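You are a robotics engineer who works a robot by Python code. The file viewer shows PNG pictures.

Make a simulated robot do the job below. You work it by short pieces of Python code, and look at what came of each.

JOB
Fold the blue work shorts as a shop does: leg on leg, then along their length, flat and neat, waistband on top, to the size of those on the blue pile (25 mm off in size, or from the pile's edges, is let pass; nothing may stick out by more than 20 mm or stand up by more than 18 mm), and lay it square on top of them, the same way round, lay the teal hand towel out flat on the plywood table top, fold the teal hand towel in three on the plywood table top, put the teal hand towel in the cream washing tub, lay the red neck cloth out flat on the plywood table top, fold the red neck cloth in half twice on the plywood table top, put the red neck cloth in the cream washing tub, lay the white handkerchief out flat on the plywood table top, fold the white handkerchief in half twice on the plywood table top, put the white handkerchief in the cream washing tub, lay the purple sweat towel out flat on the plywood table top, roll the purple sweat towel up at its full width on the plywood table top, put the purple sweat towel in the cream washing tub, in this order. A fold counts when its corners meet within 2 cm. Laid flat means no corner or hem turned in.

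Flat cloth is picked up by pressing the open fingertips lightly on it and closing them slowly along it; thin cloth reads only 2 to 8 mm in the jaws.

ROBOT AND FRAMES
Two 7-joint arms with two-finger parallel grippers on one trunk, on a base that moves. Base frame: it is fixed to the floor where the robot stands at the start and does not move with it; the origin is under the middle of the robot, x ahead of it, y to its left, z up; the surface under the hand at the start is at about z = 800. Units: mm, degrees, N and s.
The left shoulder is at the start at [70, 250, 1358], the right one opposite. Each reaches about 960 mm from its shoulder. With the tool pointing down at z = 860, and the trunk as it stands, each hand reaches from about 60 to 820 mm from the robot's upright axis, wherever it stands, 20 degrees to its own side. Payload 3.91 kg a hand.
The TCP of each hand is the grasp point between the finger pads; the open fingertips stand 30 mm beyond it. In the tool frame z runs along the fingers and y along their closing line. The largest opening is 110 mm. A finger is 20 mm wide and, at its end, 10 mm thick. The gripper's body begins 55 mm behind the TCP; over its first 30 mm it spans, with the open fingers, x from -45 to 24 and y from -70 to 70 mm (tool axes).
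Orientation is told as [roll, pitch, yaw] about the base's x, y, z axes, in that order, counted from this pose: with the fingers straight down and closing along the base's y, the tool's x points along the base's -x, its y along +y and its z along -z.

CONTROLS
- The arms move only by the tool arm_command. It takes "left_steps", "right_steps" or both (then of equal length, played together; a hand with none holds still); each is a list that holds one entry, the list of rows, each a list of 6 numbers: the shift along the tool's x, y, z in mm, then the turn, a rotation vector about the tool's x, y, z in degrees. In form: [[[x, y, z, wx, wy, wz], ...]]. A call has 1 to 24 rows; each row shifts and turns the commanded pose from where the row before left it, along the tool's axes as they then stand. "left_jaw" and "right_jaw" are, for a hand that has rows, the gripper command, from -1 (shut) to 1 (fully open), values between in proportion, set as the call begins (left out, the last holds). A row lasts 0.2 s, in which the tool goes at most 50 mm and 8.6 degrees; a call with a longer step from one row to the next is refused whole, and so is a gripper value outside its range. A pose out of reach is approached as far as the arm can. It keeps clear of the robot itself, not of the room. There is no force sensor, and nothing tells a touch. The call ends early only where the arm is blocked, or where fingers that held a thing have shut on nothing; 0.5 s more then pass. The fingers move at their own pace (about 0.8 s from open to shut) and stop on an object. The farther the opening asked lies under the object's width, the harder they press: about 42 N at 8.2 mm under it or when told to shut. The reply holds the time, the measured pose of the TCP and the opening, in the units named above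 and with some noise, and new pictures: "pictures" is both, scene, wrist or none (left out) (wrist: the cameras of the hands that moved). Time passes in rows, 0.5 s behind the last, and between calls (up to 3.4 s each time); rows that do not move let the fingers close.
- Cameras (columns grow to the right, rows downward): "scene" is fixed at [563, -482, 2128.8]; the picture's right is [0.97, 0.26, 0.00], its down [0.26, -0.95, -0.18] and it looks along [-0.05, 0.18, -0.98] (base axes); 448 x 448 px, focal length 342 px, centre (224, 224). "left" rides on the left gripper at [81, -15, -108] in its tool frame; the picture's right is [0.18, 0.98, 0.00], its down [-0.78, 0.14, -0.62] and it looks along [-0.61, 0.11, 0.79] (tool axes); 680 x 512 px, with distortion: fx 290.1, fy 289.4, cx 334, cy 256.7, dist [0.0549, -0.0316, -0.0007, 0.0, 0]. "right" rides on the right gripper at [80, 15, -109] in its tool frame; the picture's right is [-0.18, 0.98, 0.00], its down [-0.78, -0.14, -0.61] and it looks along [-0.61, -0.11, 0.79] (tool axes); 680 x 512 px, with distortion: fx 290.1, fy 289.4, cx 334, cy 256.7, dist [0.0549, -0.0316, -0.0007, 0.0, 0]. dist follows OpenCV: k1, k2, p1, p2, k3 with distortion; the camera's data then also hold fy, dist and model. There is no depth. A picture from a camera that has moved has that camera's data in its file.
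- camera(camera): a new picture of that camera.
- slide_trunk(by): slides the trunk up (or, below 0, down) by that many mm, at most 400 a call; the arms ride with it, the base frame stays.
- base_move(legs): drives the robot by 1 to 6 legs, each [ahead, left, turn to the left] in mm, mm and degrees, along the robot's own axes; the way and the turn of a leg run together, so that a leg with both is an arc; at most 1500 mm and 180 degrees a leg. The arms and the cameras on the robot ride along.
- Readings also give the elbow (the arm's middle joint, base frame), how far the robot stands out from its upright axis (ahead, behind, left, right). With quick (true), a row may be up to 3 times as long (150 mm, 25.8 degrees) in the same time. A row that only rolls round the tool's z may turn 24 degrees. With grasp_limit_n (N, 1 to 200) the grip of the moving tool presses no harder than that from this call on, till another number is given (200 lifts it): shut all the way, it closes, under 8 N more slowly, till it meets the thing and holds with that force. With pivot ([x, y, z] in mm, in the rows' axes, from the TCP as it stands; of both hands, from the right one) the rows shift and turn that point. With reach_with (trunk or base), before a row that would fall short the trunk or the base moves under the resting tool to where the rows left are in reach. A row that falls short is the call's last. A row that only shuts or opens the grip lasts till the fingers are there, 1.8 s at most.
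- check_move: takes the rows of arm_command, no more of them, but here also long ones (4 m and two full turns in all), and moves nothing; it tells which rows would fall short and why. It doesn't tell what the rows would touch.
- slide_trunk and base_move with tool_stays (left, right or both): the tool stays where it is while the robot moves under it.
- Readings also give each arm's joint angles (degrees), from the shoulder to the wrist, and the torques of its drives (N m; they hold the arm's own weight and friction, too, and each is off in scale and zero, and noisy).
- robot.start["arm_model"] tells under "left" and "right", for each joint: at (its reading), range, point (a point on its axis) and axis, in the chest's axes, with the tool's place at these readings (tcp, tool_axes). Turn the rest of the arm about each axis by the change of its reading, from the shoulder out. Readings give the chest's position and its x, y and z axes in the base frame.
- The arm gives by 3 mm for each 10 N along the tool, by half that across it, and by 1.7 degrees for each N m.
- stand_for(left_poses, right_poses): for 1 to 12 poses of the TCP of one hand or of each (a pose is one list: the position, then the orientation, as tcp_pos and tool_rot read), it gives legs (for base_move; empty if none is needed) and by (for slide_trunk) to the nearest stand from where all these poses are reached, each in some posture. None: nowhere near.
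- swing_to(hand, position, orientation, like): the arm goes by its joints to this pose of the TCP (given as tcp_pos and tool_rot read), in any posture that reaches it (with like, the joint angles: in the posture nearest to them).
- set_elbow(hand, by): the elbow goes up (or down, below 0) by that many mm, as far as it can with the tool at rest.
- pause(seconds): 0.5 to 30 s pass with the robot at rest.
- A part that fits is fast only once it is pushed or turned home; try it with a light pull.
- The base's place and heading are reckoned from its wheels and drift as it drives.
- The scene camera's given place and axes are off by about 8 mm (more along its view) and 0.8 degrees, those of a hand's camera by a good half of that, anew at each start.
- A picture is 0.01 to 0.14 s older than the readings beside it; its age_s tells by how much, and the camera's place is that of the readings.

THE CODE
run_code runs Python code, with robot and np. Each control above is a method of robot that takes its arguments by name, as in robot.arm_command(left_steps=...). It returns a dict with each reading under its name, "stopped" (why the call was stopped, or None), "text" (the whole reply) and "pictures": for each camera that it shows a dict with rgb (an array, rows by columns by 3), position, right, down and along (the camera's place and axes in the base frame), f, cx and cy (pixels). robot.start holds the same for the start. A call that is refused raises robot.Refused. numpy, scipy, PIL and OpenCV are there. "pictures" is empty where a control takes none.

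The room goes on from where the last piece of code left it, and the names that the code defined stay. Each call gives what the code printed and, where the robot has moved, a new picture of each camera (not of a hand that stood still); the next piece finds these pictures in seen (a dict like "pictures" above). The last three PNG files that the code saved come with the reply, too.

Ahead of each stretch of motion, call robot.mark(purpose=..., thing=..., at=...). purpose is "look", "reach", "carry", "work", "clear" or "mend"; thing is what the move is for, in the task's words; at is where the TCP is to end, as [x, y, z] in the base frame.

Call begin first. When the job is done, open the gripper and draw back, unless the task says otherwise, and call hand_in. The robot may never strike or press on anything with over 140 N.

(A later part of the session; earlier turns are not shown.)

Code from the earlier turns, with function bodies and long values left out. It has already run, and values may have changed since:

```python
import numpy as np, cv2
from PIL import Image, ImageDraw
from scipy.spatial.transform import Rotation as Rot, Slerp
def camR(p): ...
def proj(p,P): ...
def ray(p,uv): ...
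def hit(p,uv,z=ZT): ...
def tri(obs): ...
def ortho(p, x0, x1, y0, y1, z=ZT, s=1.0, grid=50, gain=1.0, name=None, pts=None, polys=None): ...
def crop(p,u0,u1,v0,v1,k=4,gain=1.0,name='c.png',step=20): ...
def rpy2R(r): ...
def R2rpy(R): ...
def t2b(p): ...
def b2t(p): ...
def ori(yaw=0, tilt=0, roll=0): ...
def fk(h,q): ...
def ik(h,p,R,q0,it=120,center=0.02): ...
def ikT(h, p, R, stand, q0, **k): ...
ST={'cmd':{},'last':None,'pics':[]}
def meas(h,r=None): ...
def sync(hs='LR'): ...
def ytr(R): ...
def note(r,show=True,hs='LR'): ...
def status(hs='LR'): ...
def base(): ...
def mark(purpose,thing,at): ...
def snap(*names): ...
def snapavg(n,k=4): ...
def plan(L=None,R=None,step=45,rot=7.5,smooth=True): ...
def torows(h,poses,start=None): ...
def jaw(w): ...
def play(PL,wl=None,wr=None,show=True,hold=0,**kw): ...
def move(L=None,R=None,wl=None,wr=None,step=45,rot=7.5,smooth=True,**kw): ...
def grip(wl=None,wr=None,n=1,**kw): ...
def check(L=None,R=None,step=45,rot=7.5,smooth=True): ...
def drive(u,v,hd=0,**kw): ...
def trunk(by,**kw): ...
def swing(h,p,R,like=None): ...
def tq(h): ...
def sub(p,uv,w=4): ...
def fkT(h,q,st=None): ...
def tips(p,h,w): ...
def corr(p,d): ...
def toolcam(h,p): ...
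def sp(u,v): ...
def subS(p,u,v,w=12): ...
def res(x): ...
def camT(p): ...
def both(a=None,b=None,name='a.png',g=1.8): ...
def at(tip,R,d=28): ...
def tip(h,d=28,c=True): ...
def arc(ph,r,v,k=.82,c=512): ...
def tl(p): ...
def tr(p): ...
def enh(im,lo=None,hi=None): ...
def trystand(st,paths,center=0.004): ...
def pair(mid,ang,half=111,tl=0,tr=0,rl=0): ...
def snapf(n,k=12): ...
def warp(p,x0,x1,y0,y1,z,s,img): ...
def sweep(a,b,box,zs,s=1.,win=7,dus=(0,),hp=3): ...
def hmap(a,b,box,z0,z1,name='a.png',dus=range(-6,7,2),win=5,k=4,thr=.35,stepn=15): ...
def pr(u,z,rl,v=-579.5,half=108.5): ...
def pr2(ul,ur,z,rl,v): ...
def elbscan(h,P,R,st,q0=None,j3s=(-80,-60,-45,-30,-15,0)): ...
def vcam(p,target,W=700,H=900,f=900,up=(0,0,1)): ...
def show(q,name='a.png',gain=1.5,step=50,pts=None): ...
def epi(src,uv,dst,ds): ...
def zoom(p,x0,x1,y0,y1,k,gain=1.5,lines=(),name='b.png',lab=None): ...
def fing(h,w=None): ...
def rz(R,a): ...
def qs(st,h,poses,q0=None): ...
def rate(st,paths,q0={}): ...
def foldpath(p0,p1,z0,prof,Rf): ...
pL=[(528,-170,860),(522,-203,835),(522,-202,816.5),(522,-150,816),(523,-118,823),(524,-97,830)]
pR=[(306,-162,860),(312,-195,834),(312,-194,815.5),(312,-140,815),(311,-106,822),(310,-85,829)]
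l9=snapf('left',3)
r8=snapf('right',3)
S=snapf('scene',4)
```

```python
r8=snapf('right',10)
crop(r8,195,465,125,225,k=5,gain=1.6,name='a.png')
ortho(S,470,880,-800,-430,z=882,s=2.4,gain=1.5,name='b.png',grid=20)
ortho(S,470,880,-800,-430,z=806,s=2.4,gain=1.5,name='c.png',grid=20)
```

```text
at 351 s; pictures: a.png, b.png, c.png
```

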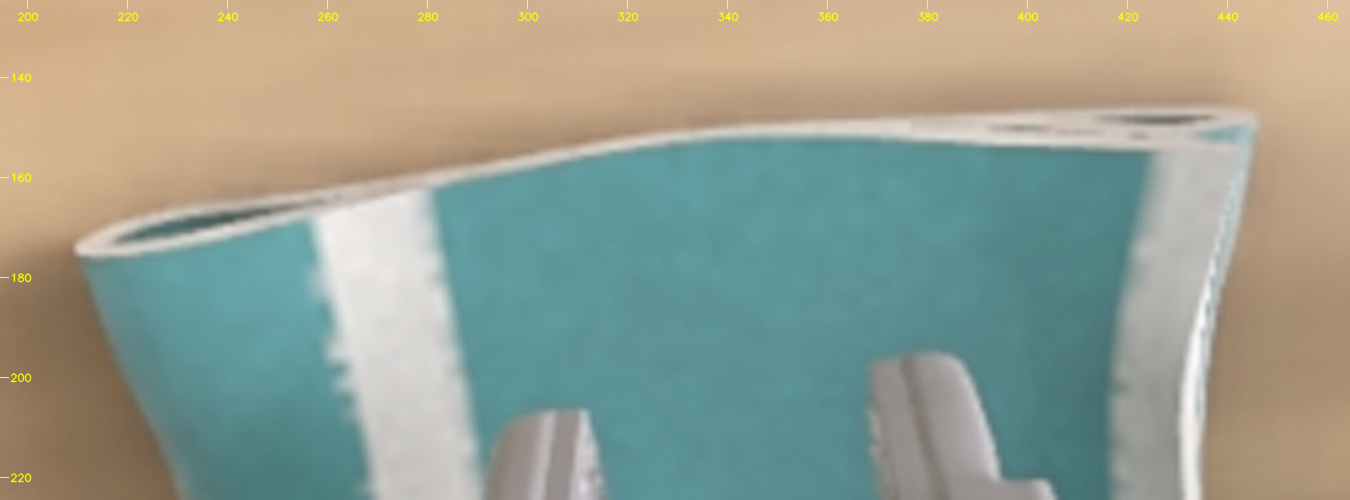

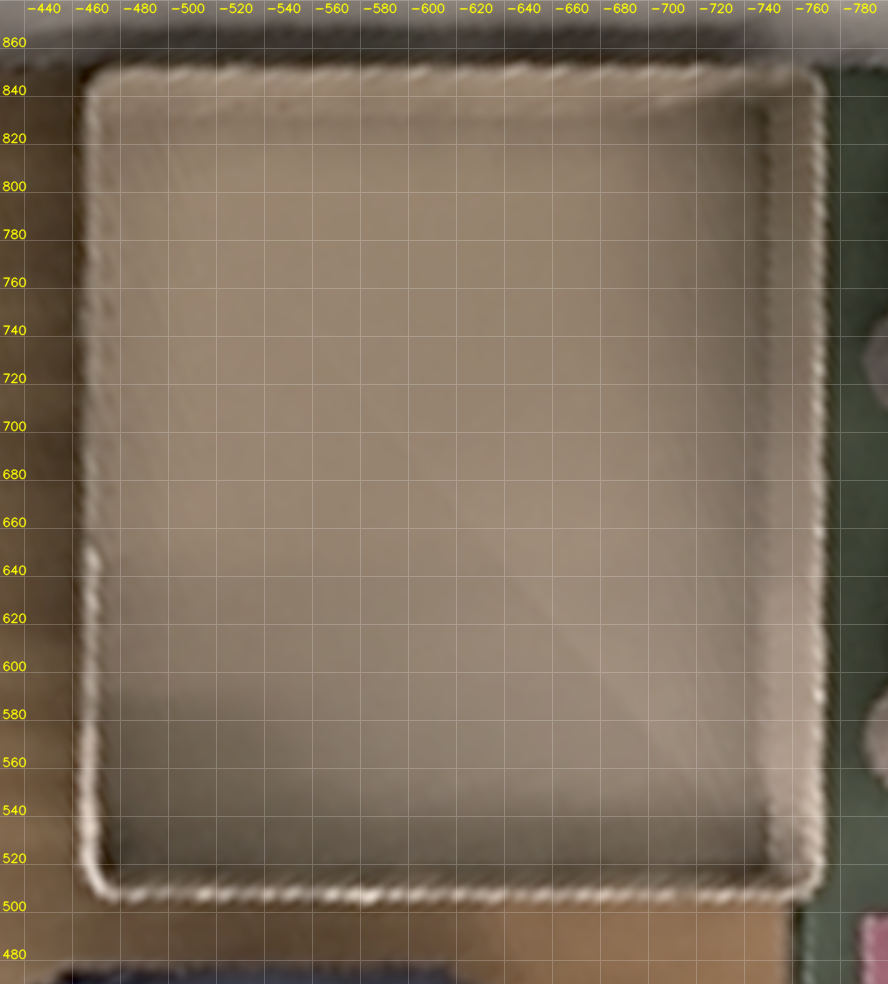

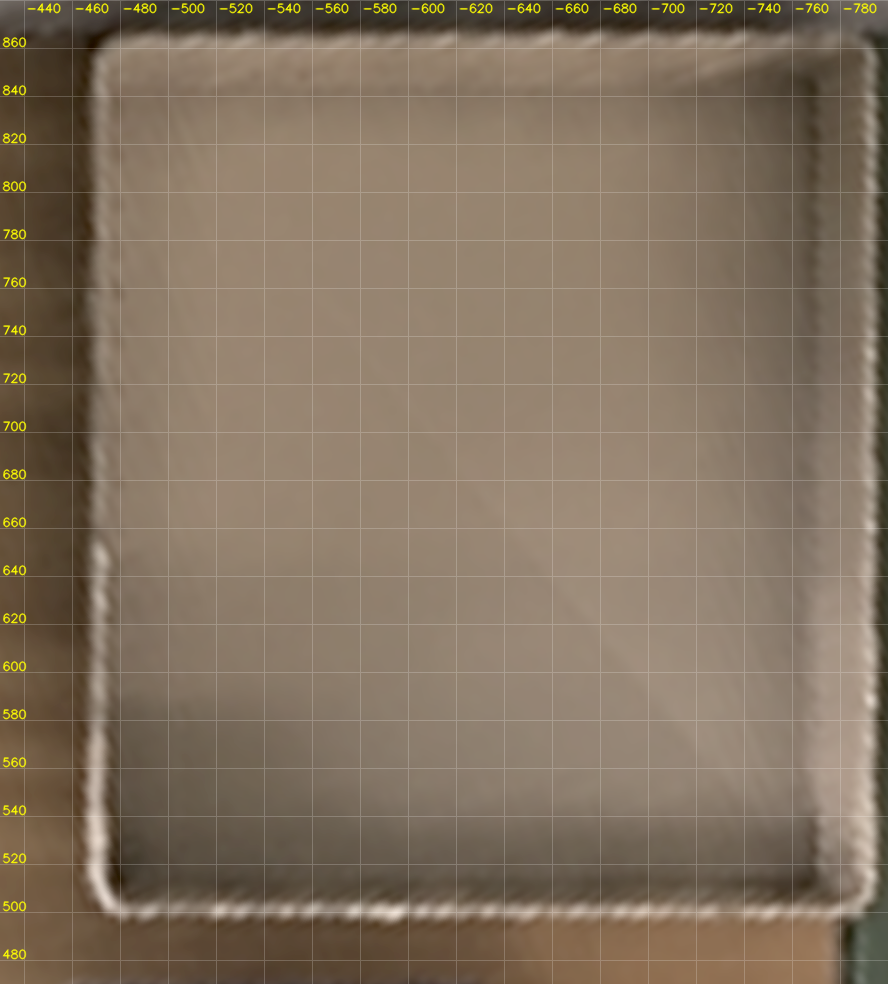

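```python
P={'L':[at((780,-745,935),ori(0,20,0)),at((780,-640,815),ori(0,15,-6))],'R':[at((573,-745,935),ori(0,5,0)),at((573,-640,815),ori(0,5,-6))]}
for st in [(-20,-480,-30,1356),(-20,-480,-30,1290),(0,-460,-30,1356),(0,-460,-35,1300),(-30,-520,-25,1290),(-30,-520,-30,1290)]: rate(st,P)
P={'R':P['L'],'L':P['R']}
for st in [(-20,-480,0,1290),(-30,-520,10,1290)]: rate(st,P)
```

```text
(-20, -480, -30, 1356)  | L e0 j2 9..20 j4 41..46 j6 72 j7 57..63 elb v-438..-347 u497..505 z1137 | R e0 j2 -13..3 j4 45..65 j6 75 j7 33..36 elb v-926..-797 u238..254 z1153
(-20, -480, -30, 1290)  | L e0 j2 12..25 j4 49..56 j6 79 j7 61..64 elb v-423..-320 u515..522 z1095 | R e0 j2 -9..5 j4 56..70 j6 79 j7 35..41 elb v-941..-830 u242..266 z1124
(0, -460, -30, 1356)  | L e0 j2 7..19 j4 42..48 j6 74 j7 61..65 elb v-429..-332 u514..519 z1133 | R e0 j2 -7..8 j4 53..70 j6 75 j7 34..39 elb v-931..-813 u242..263 z1151
(0, -460, -35, 1300)  | L e0 j2 19..31 j4 57..64 j6 81 j7 67..70 elb v-405..-300 u547..557 z1100 | R e0 j2 -12..2 j4 55..68 j6 79 j7 32..38 elb v-924..-816 u233..256 z1125
(-30, -520, -25, 1290)  | L e0 j2 9..21 j4 46..53 j6 78 j7 56..61 elb v-437..-340 u489..499 z1097 | R e0 j2 -8..7 j4 56..73 j6 80 j7 41..45 elb v-971..-852 u263..284 z1125
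(-30, -520, -30, 1290)  | L e0 j2 18..30 j4 55..60 j6 80 j7 59..64 elb v-423..-326 u506..522 z1097 | R e0 j2 -15..0 j4 49..67 j6 80 j7 37..40 elb v-951..-829 u249..264 z1123
(-20, -480, 0, 1290)  | R e0 j2 11..32 j4 42..64 j6 64 j7 36..36 elb v-925..-788 u387..415 z1138 | L e23 j2 -23..-5 j4 41..60 j6 84 j7 66..67 elb v-404..-288 u393..396 z1099
(-30, -520, 10, 1290)  | R e0 j2 23..44 j4 52..73 j6 65 j7 44..45 elb v-962..-832 u413..445 z1142 | L e123 j2 -23..-14 j4 37..51 j6 82 j7 58..60 elb v-373..-319 u347..365 z1109
at 351 s; pictures: none, as the robot has not moved
```

```python
note(robot.pause(seconds=0.8),False)
Rg=ori(0,0,-6)
mark('reach','teal hand towel',(522,-36,836))
move(L=[at((524,-42,845),Rg),at((522,-39,825),Rg),at((522,-39,808.5),Rg)],R=[at((312,-40,845),Rg),at((315,-37,823),Rg),at((315,-37,806.5),Rg)],wl=58,wr=58,step=[40,25,14])
l9=snapf('left',2);r8=snapf('right',2)
grip(wl=0,wr=0,n=2,grasp_limit_n=40)
l8=snapf('left',2);r9=snapf('right',2)
Image.fromarray(np.vstack([np.hstack([crop(p,160,460,100,310,k=2,gain=1.7,name=None) for p in pp]) for pp in ((l9,l8),(r8,r9))])).save('a.png')
```

```text
L t 353.0 [521.7 -37.  838.7] [-0.   0.1 -6.4] err [-0.3 -0.9  2.4] 0.4 w 58.2 q [ 43  37 -69  86  59 -73  45] elb [ 258.  230. 1121.]
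R t 353.0 [315.1 -34.3 836. ] [ 0.1 -0.  -6.4] err [ 0.1 -0.2  1.7] 0.4 w 58.6 q [  52  -15 -104   71   56  -84   94] elb [ 321. -373. 1120.]
L t 355.1 [521.8 -37.7 840.7] [-0.   0.1 -6.5] err [-0.2 -1.6  4.4] 0.5 w 8.0 q [ 43  37 -69  86  59 -73  45] elb [ 259.  231. 1121.]
R t 355.1 [315.2 -33.4 838.1] [ 0.1  0.4 -6.6] err [0.2 0.6 3.8] 0.7 w 15.0 q [  52  -16 -104   71   56  -84   94] elb [ 321. -371. 1120.]
at 355 s; pictures: scene, right, left, a.png
```

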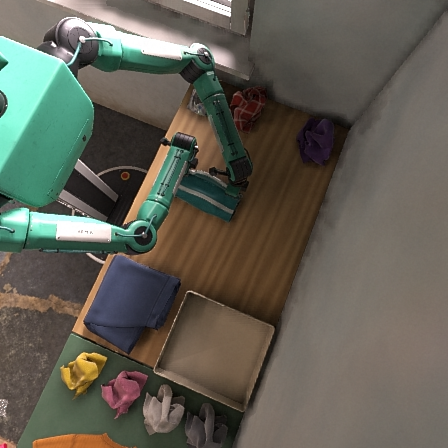

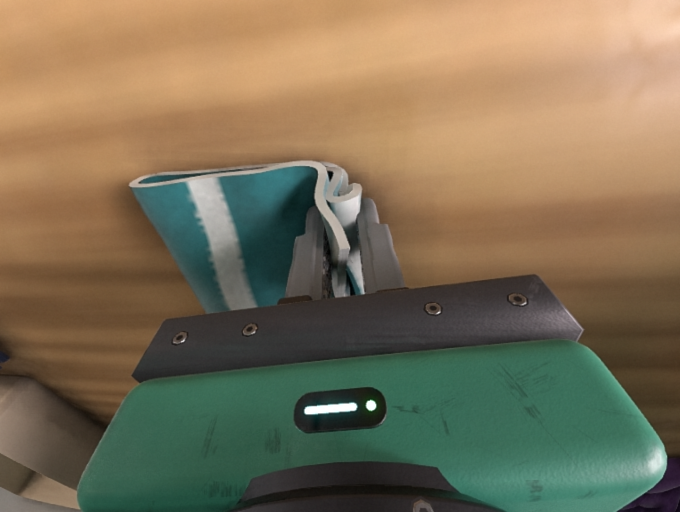

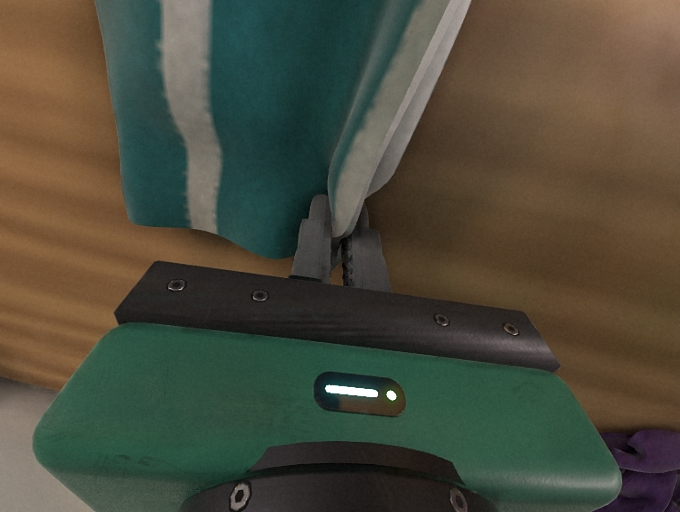

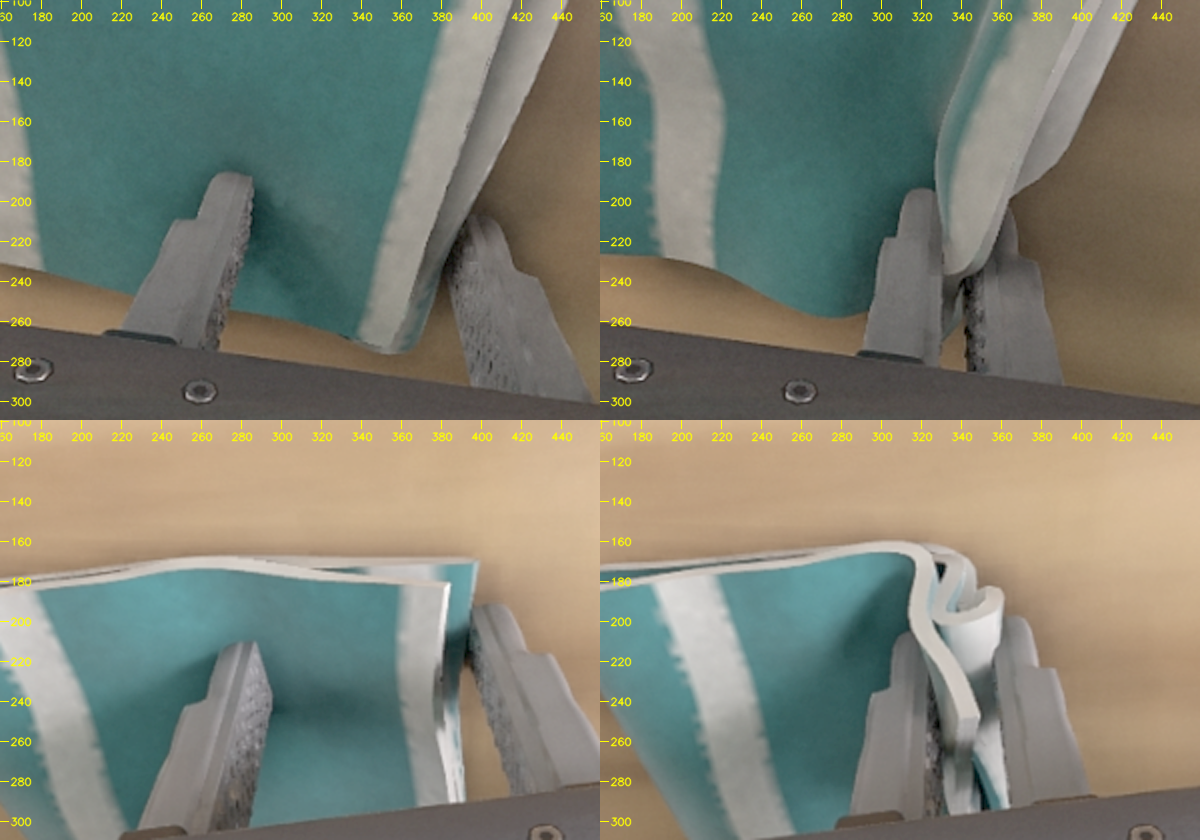

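```python
mark('carry','teal hand towel',(522,-130,1060))
move(L=[at((522,-58,850),Rg),at((523,-112,925),ori(0,3,-3)),at((524,-135,1030),ori(0,6,0))],R=[at((315,-55,848),Rg),at((315,-108,923),ori(0,0,-3)),at((315,-131,1028),ori(0,0,0))],step=[25,38,40])
l8=snapf('left',1);r9=snapf('right',1)
```

```text
L t 357.2 [ 520.4 -135.4 1058.4] [-0.   5.8 -0.3] err [-0.6 -0.4  0.6] 0.4 w 7.4 q [ 59  31 -67 105  60 -99  65] elb [ 335.  190. 1181.]
R t 357.2 [ 315.5 -130.7 1056.5] [ 0.1 -0.  -0.3] err [0.5 0.3 0.5] 0.3 w 9.9 q [ 67   2 -88 110  68 -99 106] elb [ 393. -489. 1201.]
at 357 s; pictures: scene, right, left
```

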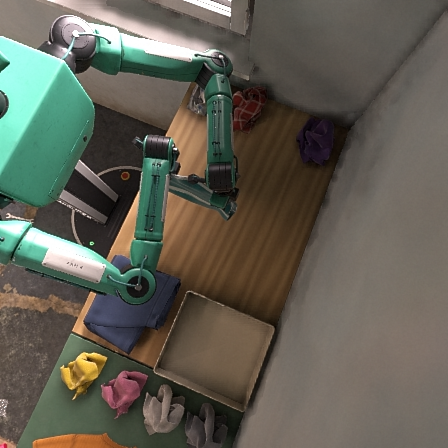

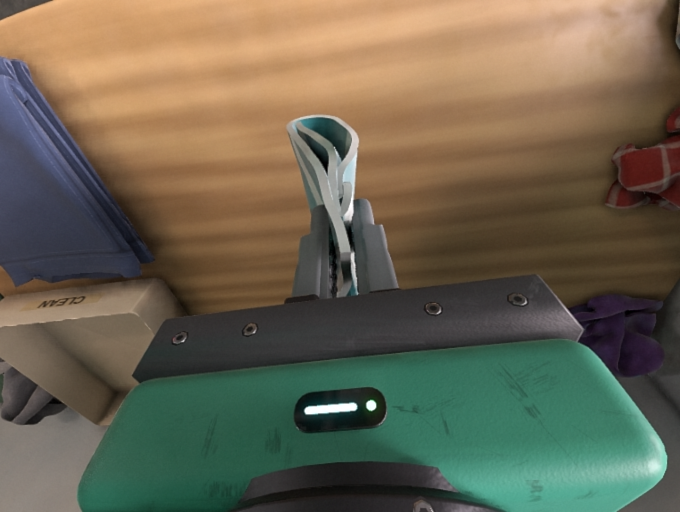

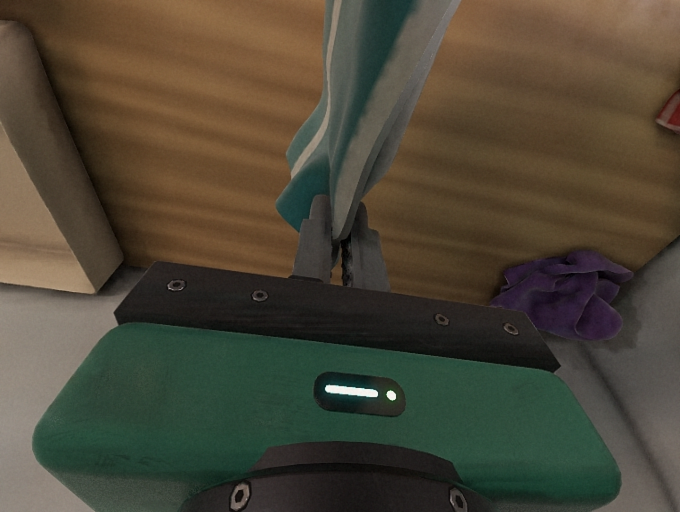

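```python
mark('carry','teal hand towel',(770,-735,1030))
drive(-12,-470,-30)
pl,Rl=ST['cmd']['L'];pr_,Rr=ST['cmd']['R']
d=np.linalg.norm(tip('L')-tip('R'));print(d)
def pairpose(c,yaw,d,z,RL,RR):
    e=np.array([np.cos(np.radians(yaw)),np.sin(np.radians(yaw))])*d/2
    return at((*(np.array(c)+e),z+2),RL),at((*(np.array(c)-e),z),RR)
W=[pairpose((560,-675),-15,208,1020,ori(-15,12,0),ori(-15,2,0)),pairpose((676,-735),0,208,1003,ori(0,18,0),ori(0,4,0))]
move(L=[w[0] for w in W],R=[w[1] for w in W],step=40)
l9=snapf('left',2);r8=snapf('right',2);S=snapf('scene',3)
Image.fromarray(np.vstack([ortho(l9,680,880,-830,-430,z=882,s=2.4,gain=1.6,grid=20),ortho(r8,470,680,-830,-430,z=882,s=2.4,gain=1.6,grid=20)])).save('a.png')
ortho(S,470,880,-830,-430,z=882,s=2.4,gain=1.5,name='b.png',grid=20)
```

```text
L t 360.0 [ 481.3 -656.  1057.7] [-29.3   5.9  -0.2] err [0. 0. 0.] 0.0 w 7.4 q [ 59  31 -67 105  60 -99  66] elb [ 481. -282. 1181.]
R t 360.0 [ 305.1 -550.6 1055.6] [-29.2   0.   -0.1] err [0. 0. 0.] 0.0 w 9.9 q [ 67   2 -88 110  68 -98 105] elb [ 194. -901. 1201.]
base [ -62.8 -473.2  -29.8 1357. ]
208.26148895233248
L t 362.5 [ 771.9 -735.1 1032.2] [-0.5 17.9  0. ] err [ 0.5 -0.1  0.6] 0.5 w 7.0 q [ 72   8 -65  35  47 -77  55] elb [ 473. -447. 1242.]
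R t 362.5 [ 570.2 -734.8 1031.4] [-0.6  4.  -0.2] err [0.1 0.2 0.5] 0.6 w 9.6 q [ 75  -1 -85  58  72 -83  30] elb [ 219. -894. 1253.]
at 363 s; pictures: scene, right, left, a.png, b.png
```

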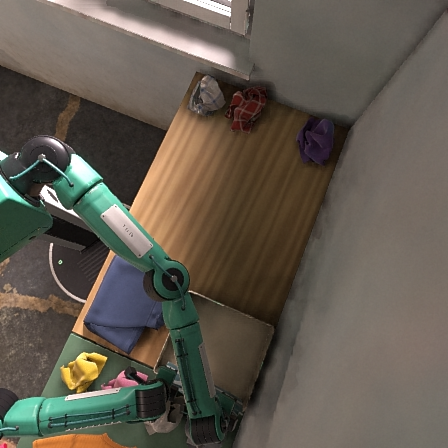

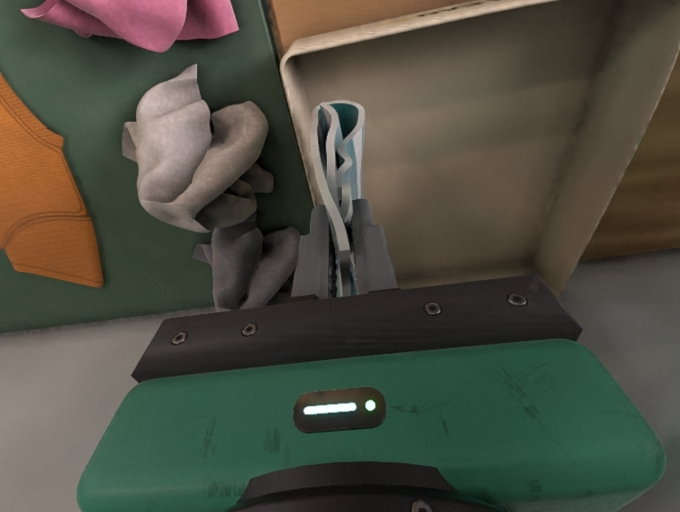

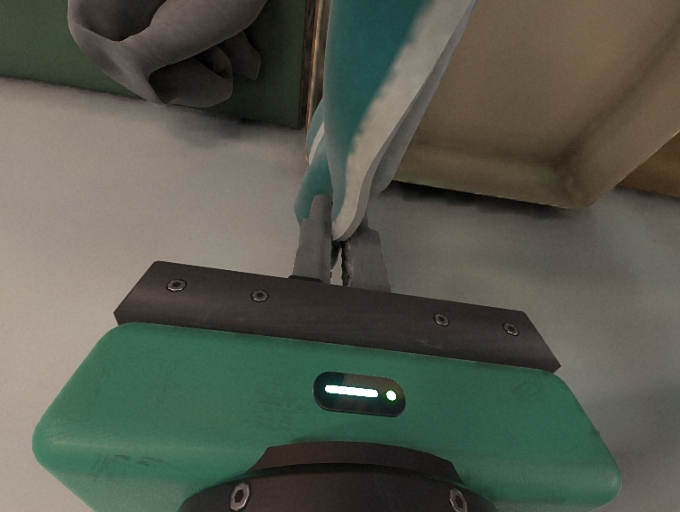

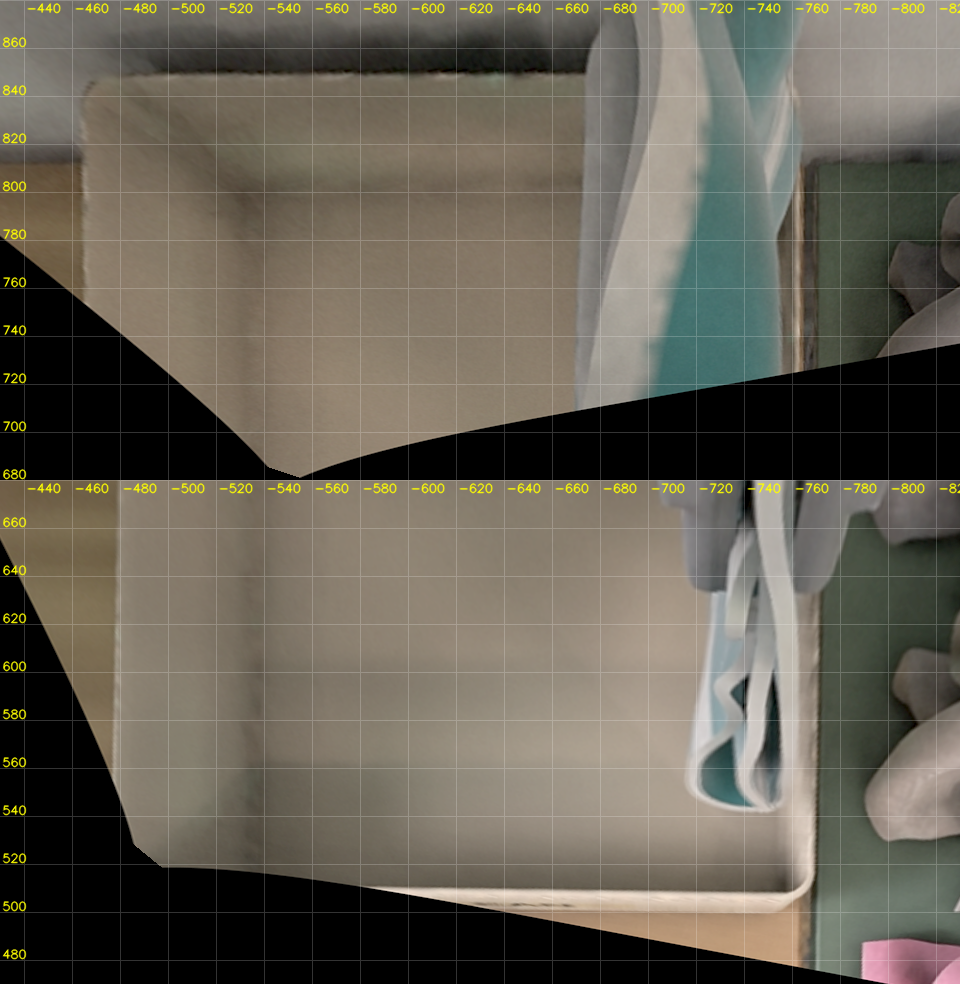

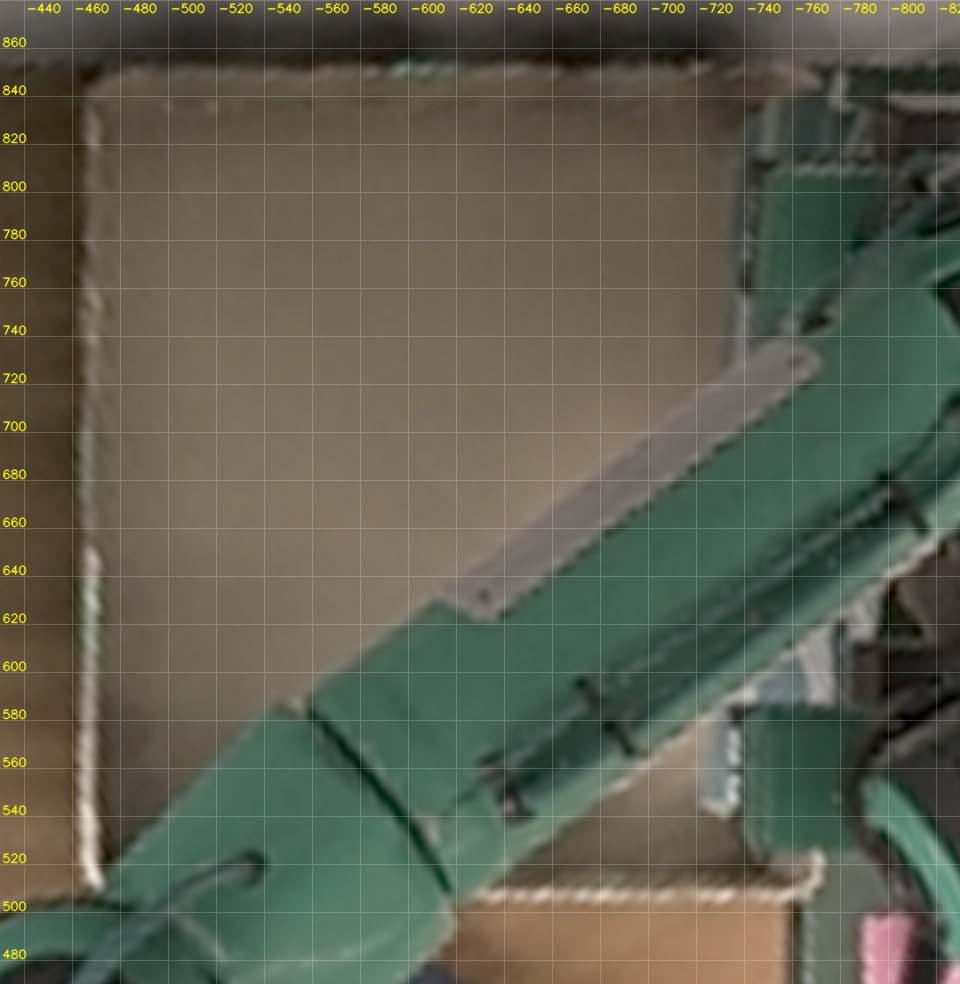

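```python
def drive(u,v,hd=0,**kw):
    b=base();dh=hd-b[2];d=Rot.from_euler('z',-b[2],degrees=True).apply([u-b[0],v-b[1],0])[:2]
    t=np.radians(dh)
    if abs(t)>1e-3: d=np.linalg.solve(np.array([[np.sin(t),np.cos(t)-1],[1-np.cos(t),np.sin(t)]])/t,d)
    r=robot.base_move(legs=[[float(d[0]),float(d[1]),float(dh)]],**kw);note(r,False);sync();status();print('base',base());return r
pp=[(-739,945,0),(-728,915,-4),(-690,868,-10),(-650,836,-14),(-630,823,-16)]
wl=[at((779,v,z+2),ori(0,t,a)) for (v,z,a),t in zip(pp,(18,18,18,18,18))]
wr=[at((571,v,z),ori(0,4,a)) for v,z,a in pp]
check(L=wl,R=wr)
mark('carry','teal hand towel',wl[-1][0])
move(L=wl,R=wr,step=[35,30,32,28,18])
l9=snapf('left',2);r8=snapf('right',2)
Image.fromarray(np.hstack([crop(p,140,480,60,310,k=2,gain=1.7,name=None) for p in (l9,r8)])).save('a.png')
```

```text
6 rows: right hand would fall short: row 6 (row 6: the arm would meet the robot's body; short by 37.0 mm and 3.0 degrees; the last pose is in reach with the trunk moved by -100.0 mm; with reach_with the robot looks for a place from which the rows are in reach)
t: 366.1
left_tcp_pos: [681.1, -731.6, 858.8]
left_tool_rot: [-15.0, -17.3, -3.0]
left_width: 7.0
left_joint angles: [54.1, 21.0, -60.6, 43.2, 51.6, -52.8, 52.2]
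left_joint torques: [24.59, 5.21, 6.99, 4.49, -0.26, 0.43, 0.16]
left_elbow: [408.0, -395.2, 1142.0]
right_tcp_pos: [479.5, -722.2, 869.6]
right_tool_rot: [-12.5, -4.0, -6.6]
right_width: 9.6
right_joint angles: [62.8, -20.5, -96.5, 32.0, 59.1, -72.8, 30.8]
right_joint torques: [33.25, -9.02, 3.95, 0.7, -0.26, -0.73, -0.24]
right_elbow: [133.1, -775.0, 1187.0]
right hand out of reach, approached as far as the arm can: row 8 (row 8: th
L t 366.1 [ 770.8 -636.4  858.8] [ -0.1  17.9 -14.3] err [  0.4 -13.8   8.2] 1.7 w 7.0 q [ 54  21 -61  43  52 -53  52] elb [ 456. -339. 1142.]
R t 366.1 [ 569.7 -653.4  869.6] [  0.    4.1 -12.5] err [  0.6 -31.1  19.8] 3.5 w 9.6 q [ 63 -20 -96  32  59 -73  31] elb [ 233. -751. 1187.]
Traceback (most recent call last):
  File "code149", line 11, in <module>
    move(L=wl,R=wr,step=[35,30,32,28,18])
    ~~~~^^^^^^^^^^^^^^^^^^^^^^^^^^^^^^^^^
RuntimeError: move fell short
at 366 s; pictures: scene, right, left
```

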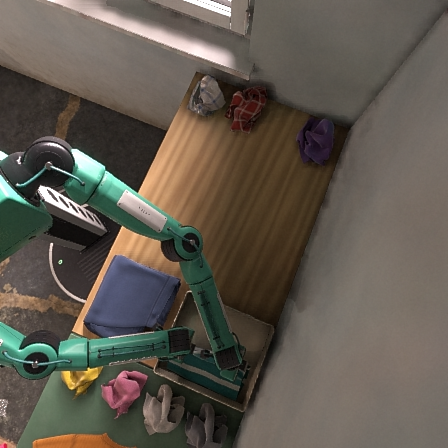

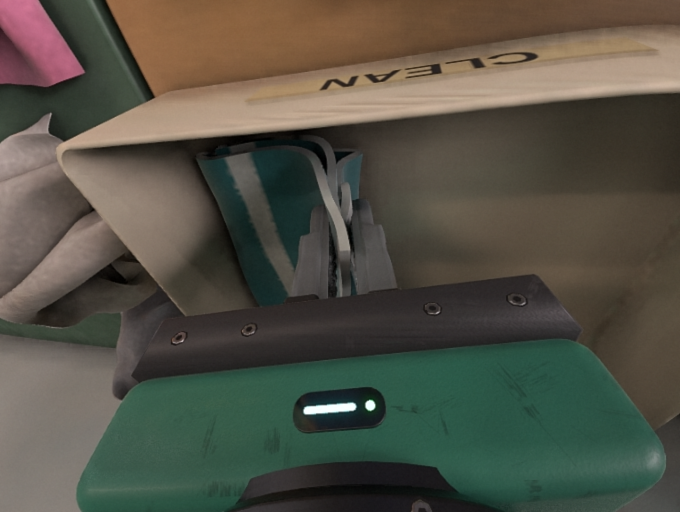

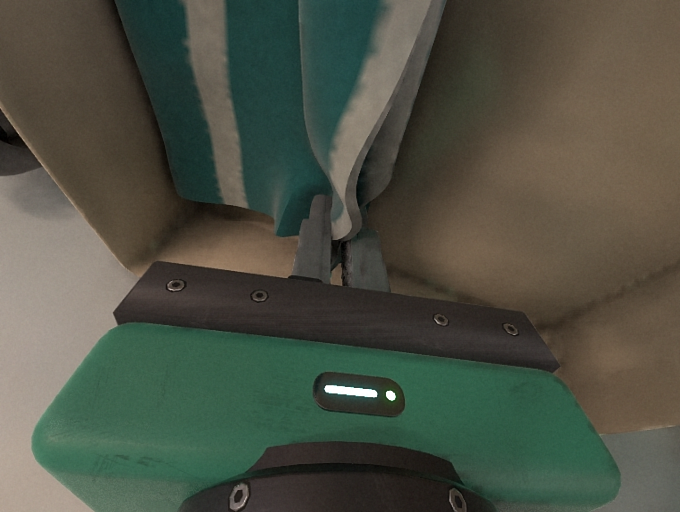

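```python
def ok(**k):
    r=check(**k);return 'every row is in reach' in r['text']
trunk(-95,tool_stays='both')
wl=[at((779,-628,824),ori(0,14,-12))];wr=[at((571,-630,822),ori(0,6,-12))]
if ok(L=wl,R=wr):
    move(L=wl,R=wr,step=16)
    l9=snapf('left',2);r8=snapf('right',2)
    Image.fromarray(np.hstack([crop(p,140,480,60,310,k=2,gain=1.9,name=None) for p in (l9,r8)])).save('a.png')
```

```text
L t 367.9 [ 770.7 -635.8  859.9] [ -0.   18.  -14.4] err [0. 0. 0.] 0.0 w 7.0 q [ 58  27 -60  58  52 -64  58] elb [ 477. -302. 1078.]
R t 367.9 [ 569.5 -652.7  870.9] [ -0.1   3.9 -12.8] err [0. 0. 0.] 0.0 w 9.6 q [ 72 -15 -95  48  64 -82  37] elb [ 245. -802. 1140.]
base [ -62.8 -473.1  -29.8 1262.4]
1 rows: every row is in reach
L t 369.0 [ 772.  -622.8  851.5] [  0.1  14.  -12.5] err [-0.2 -0.4  0.9] 0.5 w 7.0 q [ 58  27 -60  54  55 -66  54] elb [ 477. -307. 1080.]
R t 369.0 [ 568.  -624.6  851.5] [  0.3   6.  -12.7] err [-0.1 -0.4  2.3] 0.8 w 9.9 q [ 69 -17 -96  47  61 -80  39] elb [ 244. -782. 1128.]
at 369 s; pictures: scene, right, left, a.png
```

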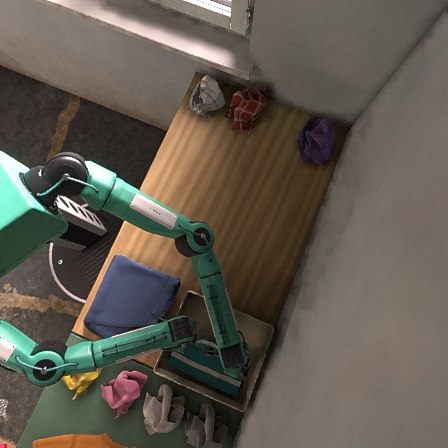

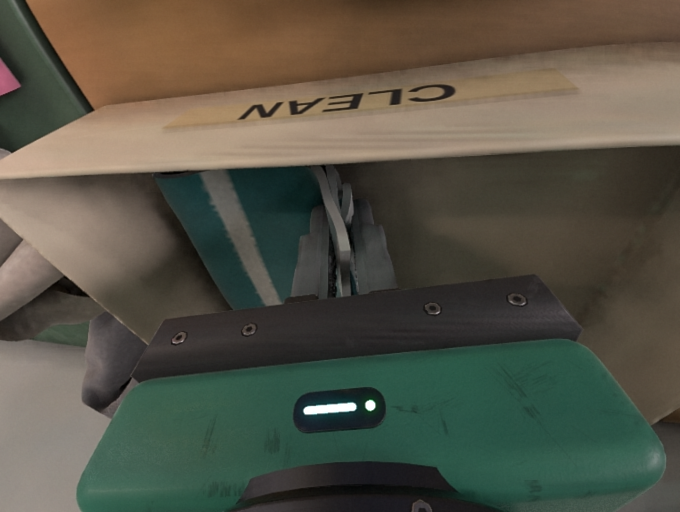

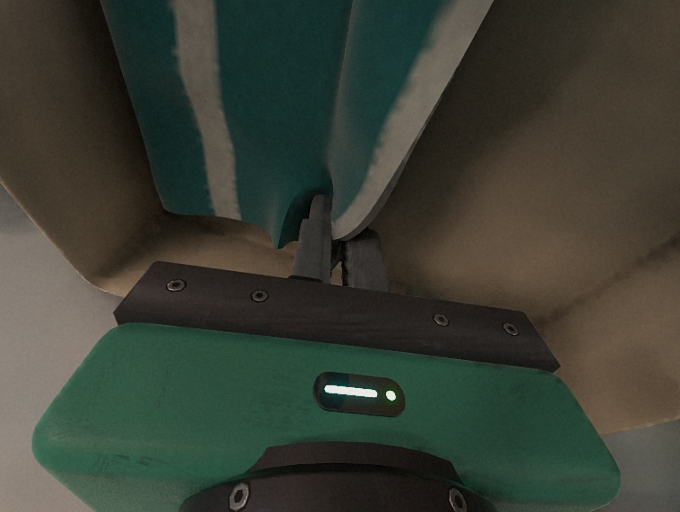

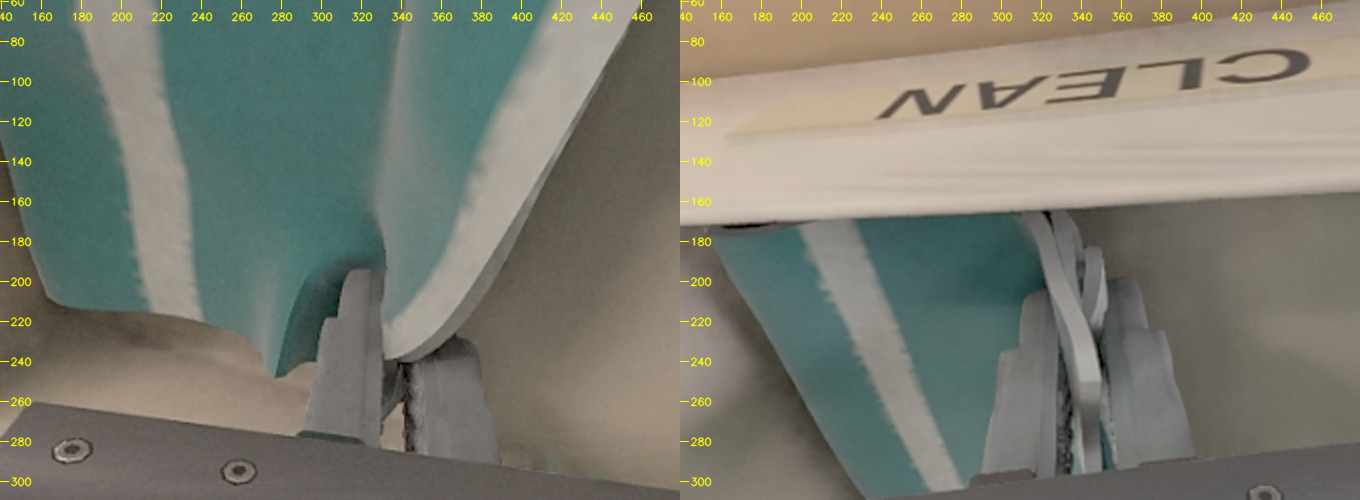

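```python
mark('clear','teal hand towel',(770,-600,960))
play({'L':[at((779,v,z),ori(0,14,a)) for v,z,a in [(-614,829,-10),(-604,830,-7),(-592,831,-4),(-578,834,-2)]],
      'R':[at((571,v,z),ori(0,6,a)) for v,z,a in [(-616,828,-10),(-606,829,-7),(-594,830,-4),(-580,833,-2)]]},wl=40,wr=40)
move(L=[at((776,-580,860),ori(0,14,0)),at((770,-600,930),ori(0,10,0))],R=[at((573,-582,860),ori(0,5,0)),at((585,-615,930),ori(0,0,0))],step=40)
l9=snapf('left',3);r8=snapf('right',3);S=snapf('scene',4)
Image.fromarray(np.vstack([ortho(l9,680,860,-800,-500,z=825,s=3,gain=1.9,grid=20),ortho(r8,500,680,-800,-500,z=825,s=3,gain=1.9,grid=20)])).save('a.png')
ortho(S,470,880,-830,-430,z=825,s=2.4,gain=1.6,name='b.png',grid=20)
```

```text
L t 370.4 [ 772.6 -577.2  860.2] [ 0.1 14.2 -2.2] err [ 0.4 -0.1 -1. ] 0.3 w 40.3 q [ 60  30 -63  58  52 -74  55] elb [ 483. -288. 1091.]
R t 370.4 [ 567.6 -579.1  860.3] [ 0.1  6.3 -2.5] err [-0.4 -0.  -0.5] 0.6 w 40.0 q [ 68 -18 -91  48  64 -77  38] elb [ 241. -777. 1120.]
L t 371.5 [ 765.6 -599.8  957.1] [ 0.2 10.  -0.1] err [ 0.5  0.2 -0.5] 0.2 w 40.3 q [ 68  29 -62  60  56 -88  55] elb [ 500. -305. 1133.]
R t 371.5 [ 585.  -615.1  957.9] [ 0.2 -0.  -0.2] err [-0.  -0.1 -0.1] 0.3 w 40.0 q [ 76 -17 -84  46  73 -88  32] elb [ 256. -792. 1173.]
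at 371 s; pictures: scene, right, left, a.png, b.png
```

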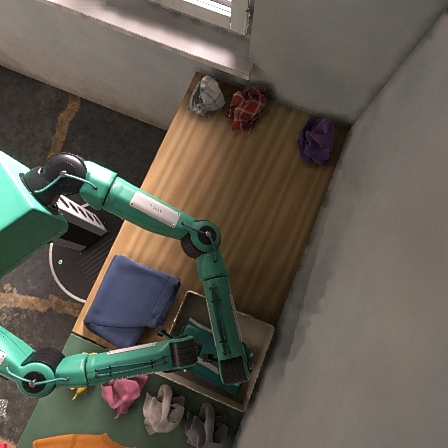

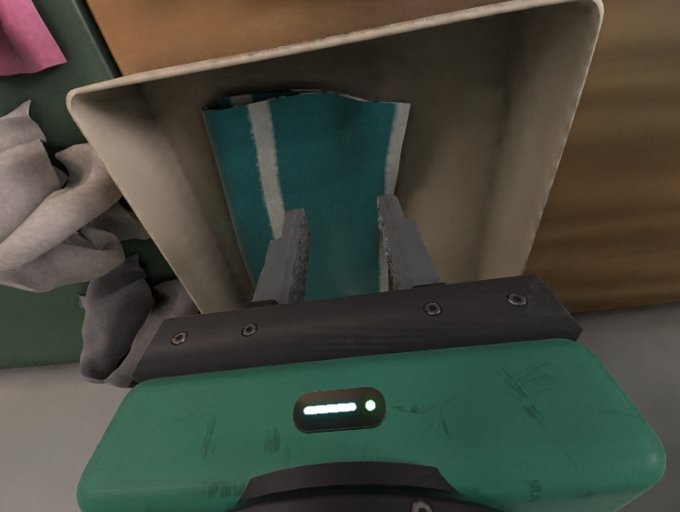

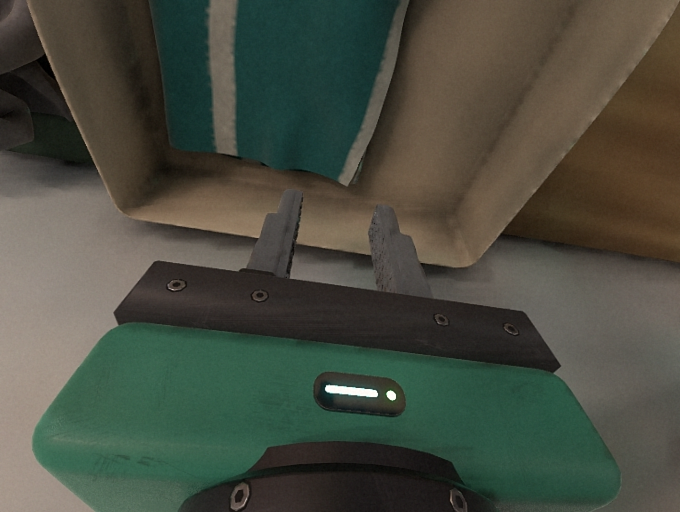

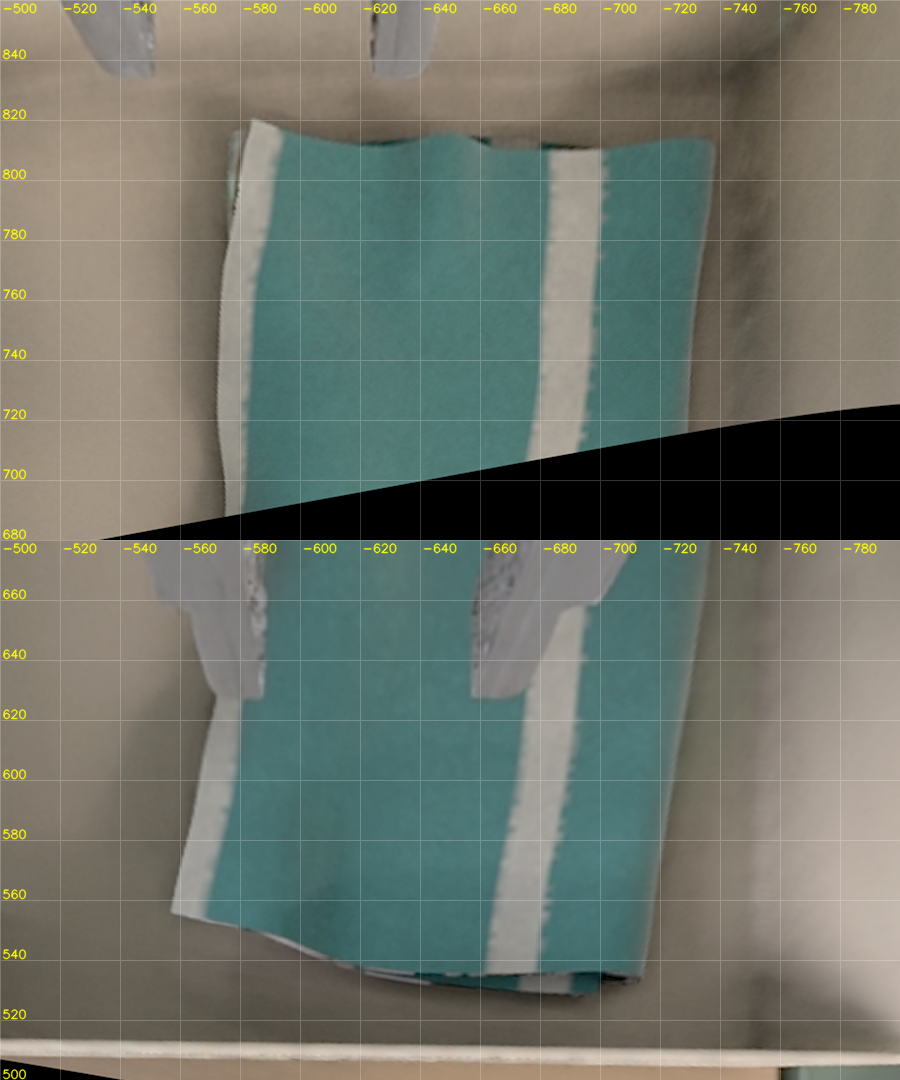

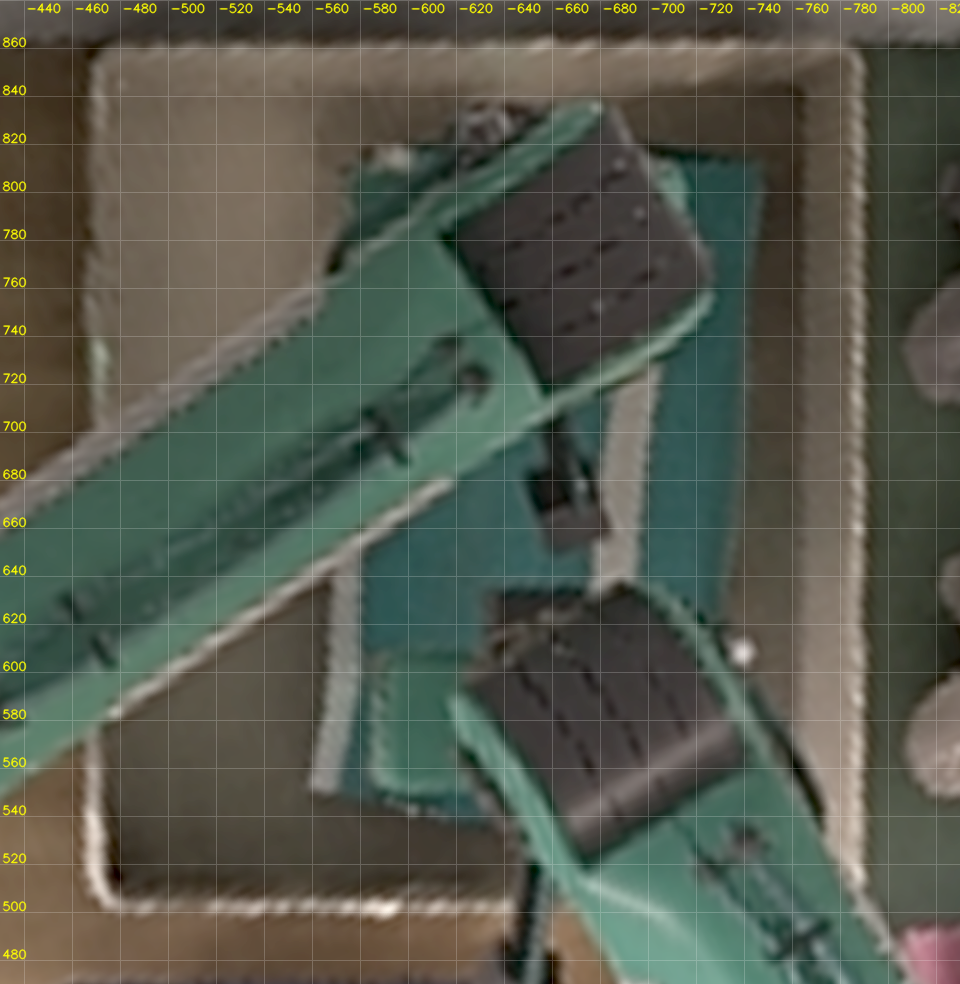

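```python
r8=snapf('right',14);l9=snapf('left',14)
def fcrop(p,x0,x1,y0,y1,k,lo,hi):
    im=cv2.resize(p['f32'][y0:y1,x0:x1],None,fx=k,fy=k,interpolation=cv2.INTER_CUBIC)
    return (255*np.clip((im-lo)/(hi-lo),0,1)**.7).astype(np.uint8)
Image.fromarray(np.vstack([fcrop(r8,190,430,70,170,5,0,130),fcrop(l9,150,390,110,210,5,0,130)])).save('a.png')
```

```text
at 371 s; pictures: a.png
```

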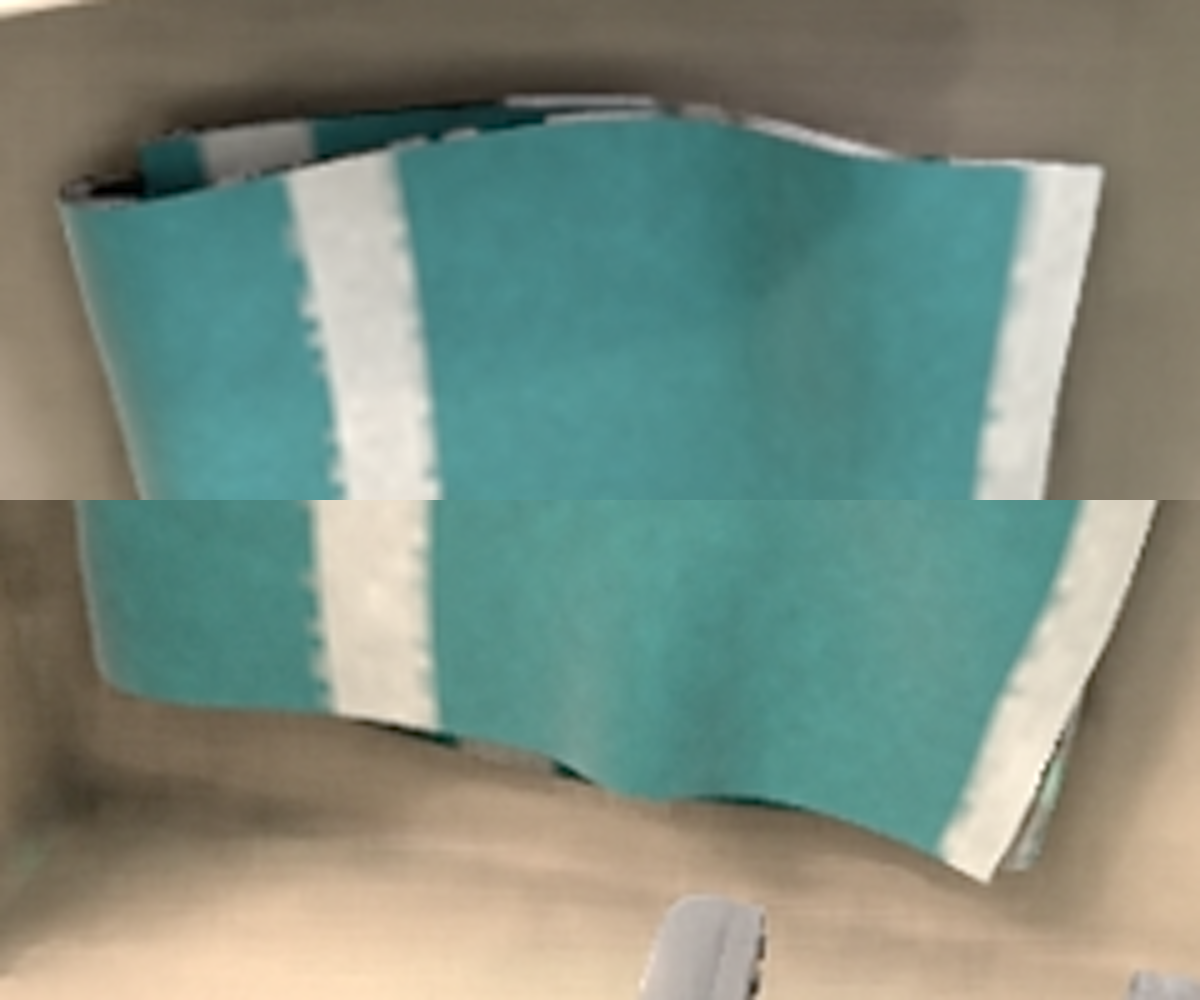

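```python
wl=[at((700,-440,960),ori(-10,5,-10))];wr=[at((580,-570,905),ori(0,5,-8))]
wr=[at((560,-545,925),ori(-10,0,-15))]
mark('clear','teal hand towel',wr[-1][0])
rate(tuple(base()),{'L':wl,'R':wr})
if ok(L=wl,R=wr):
    move(L=wl,R=wr,step=40)
r9=snapf('right',14);l8=snapf('left',14)
Image.fromarray(np.vstack([fcrop(r9,120,460,40,270,3,0,130),fcrop(l8,0,340,0,230,3,0,130)])).save('a.png')
```

```text
(np.float64(-62.779640816130716), np.float64(-473.1421844424756), np.float64(-29.799999999999997), np.float64(1261.9))  | L e0 j2 57..57 j4 87..87 j6 83 j7 45..45 elb v-107..-107 u460..460 z1150 | R e83 j2 -23..-23 j4 38..38 j6 95 j7 48..48 elb v-746..-746 u263..263 z1173
5 rows: right hand would fall short: row 3, 4, 5 (row 3: joint 2 at its end (1 is at the shoulder); short by 4.0 mm and 1.0 degrees; no clear posture reaches the last pose from here; it does with the base 71.0 mm ahead and 71.0 to the left; it does with the tool turned by [7.0, -13.0, 3.0] degrees about the base axes; with reach_with the robot looks for a place from which the rows are in reach)
at 371 s; pictures: scene, a.png
```

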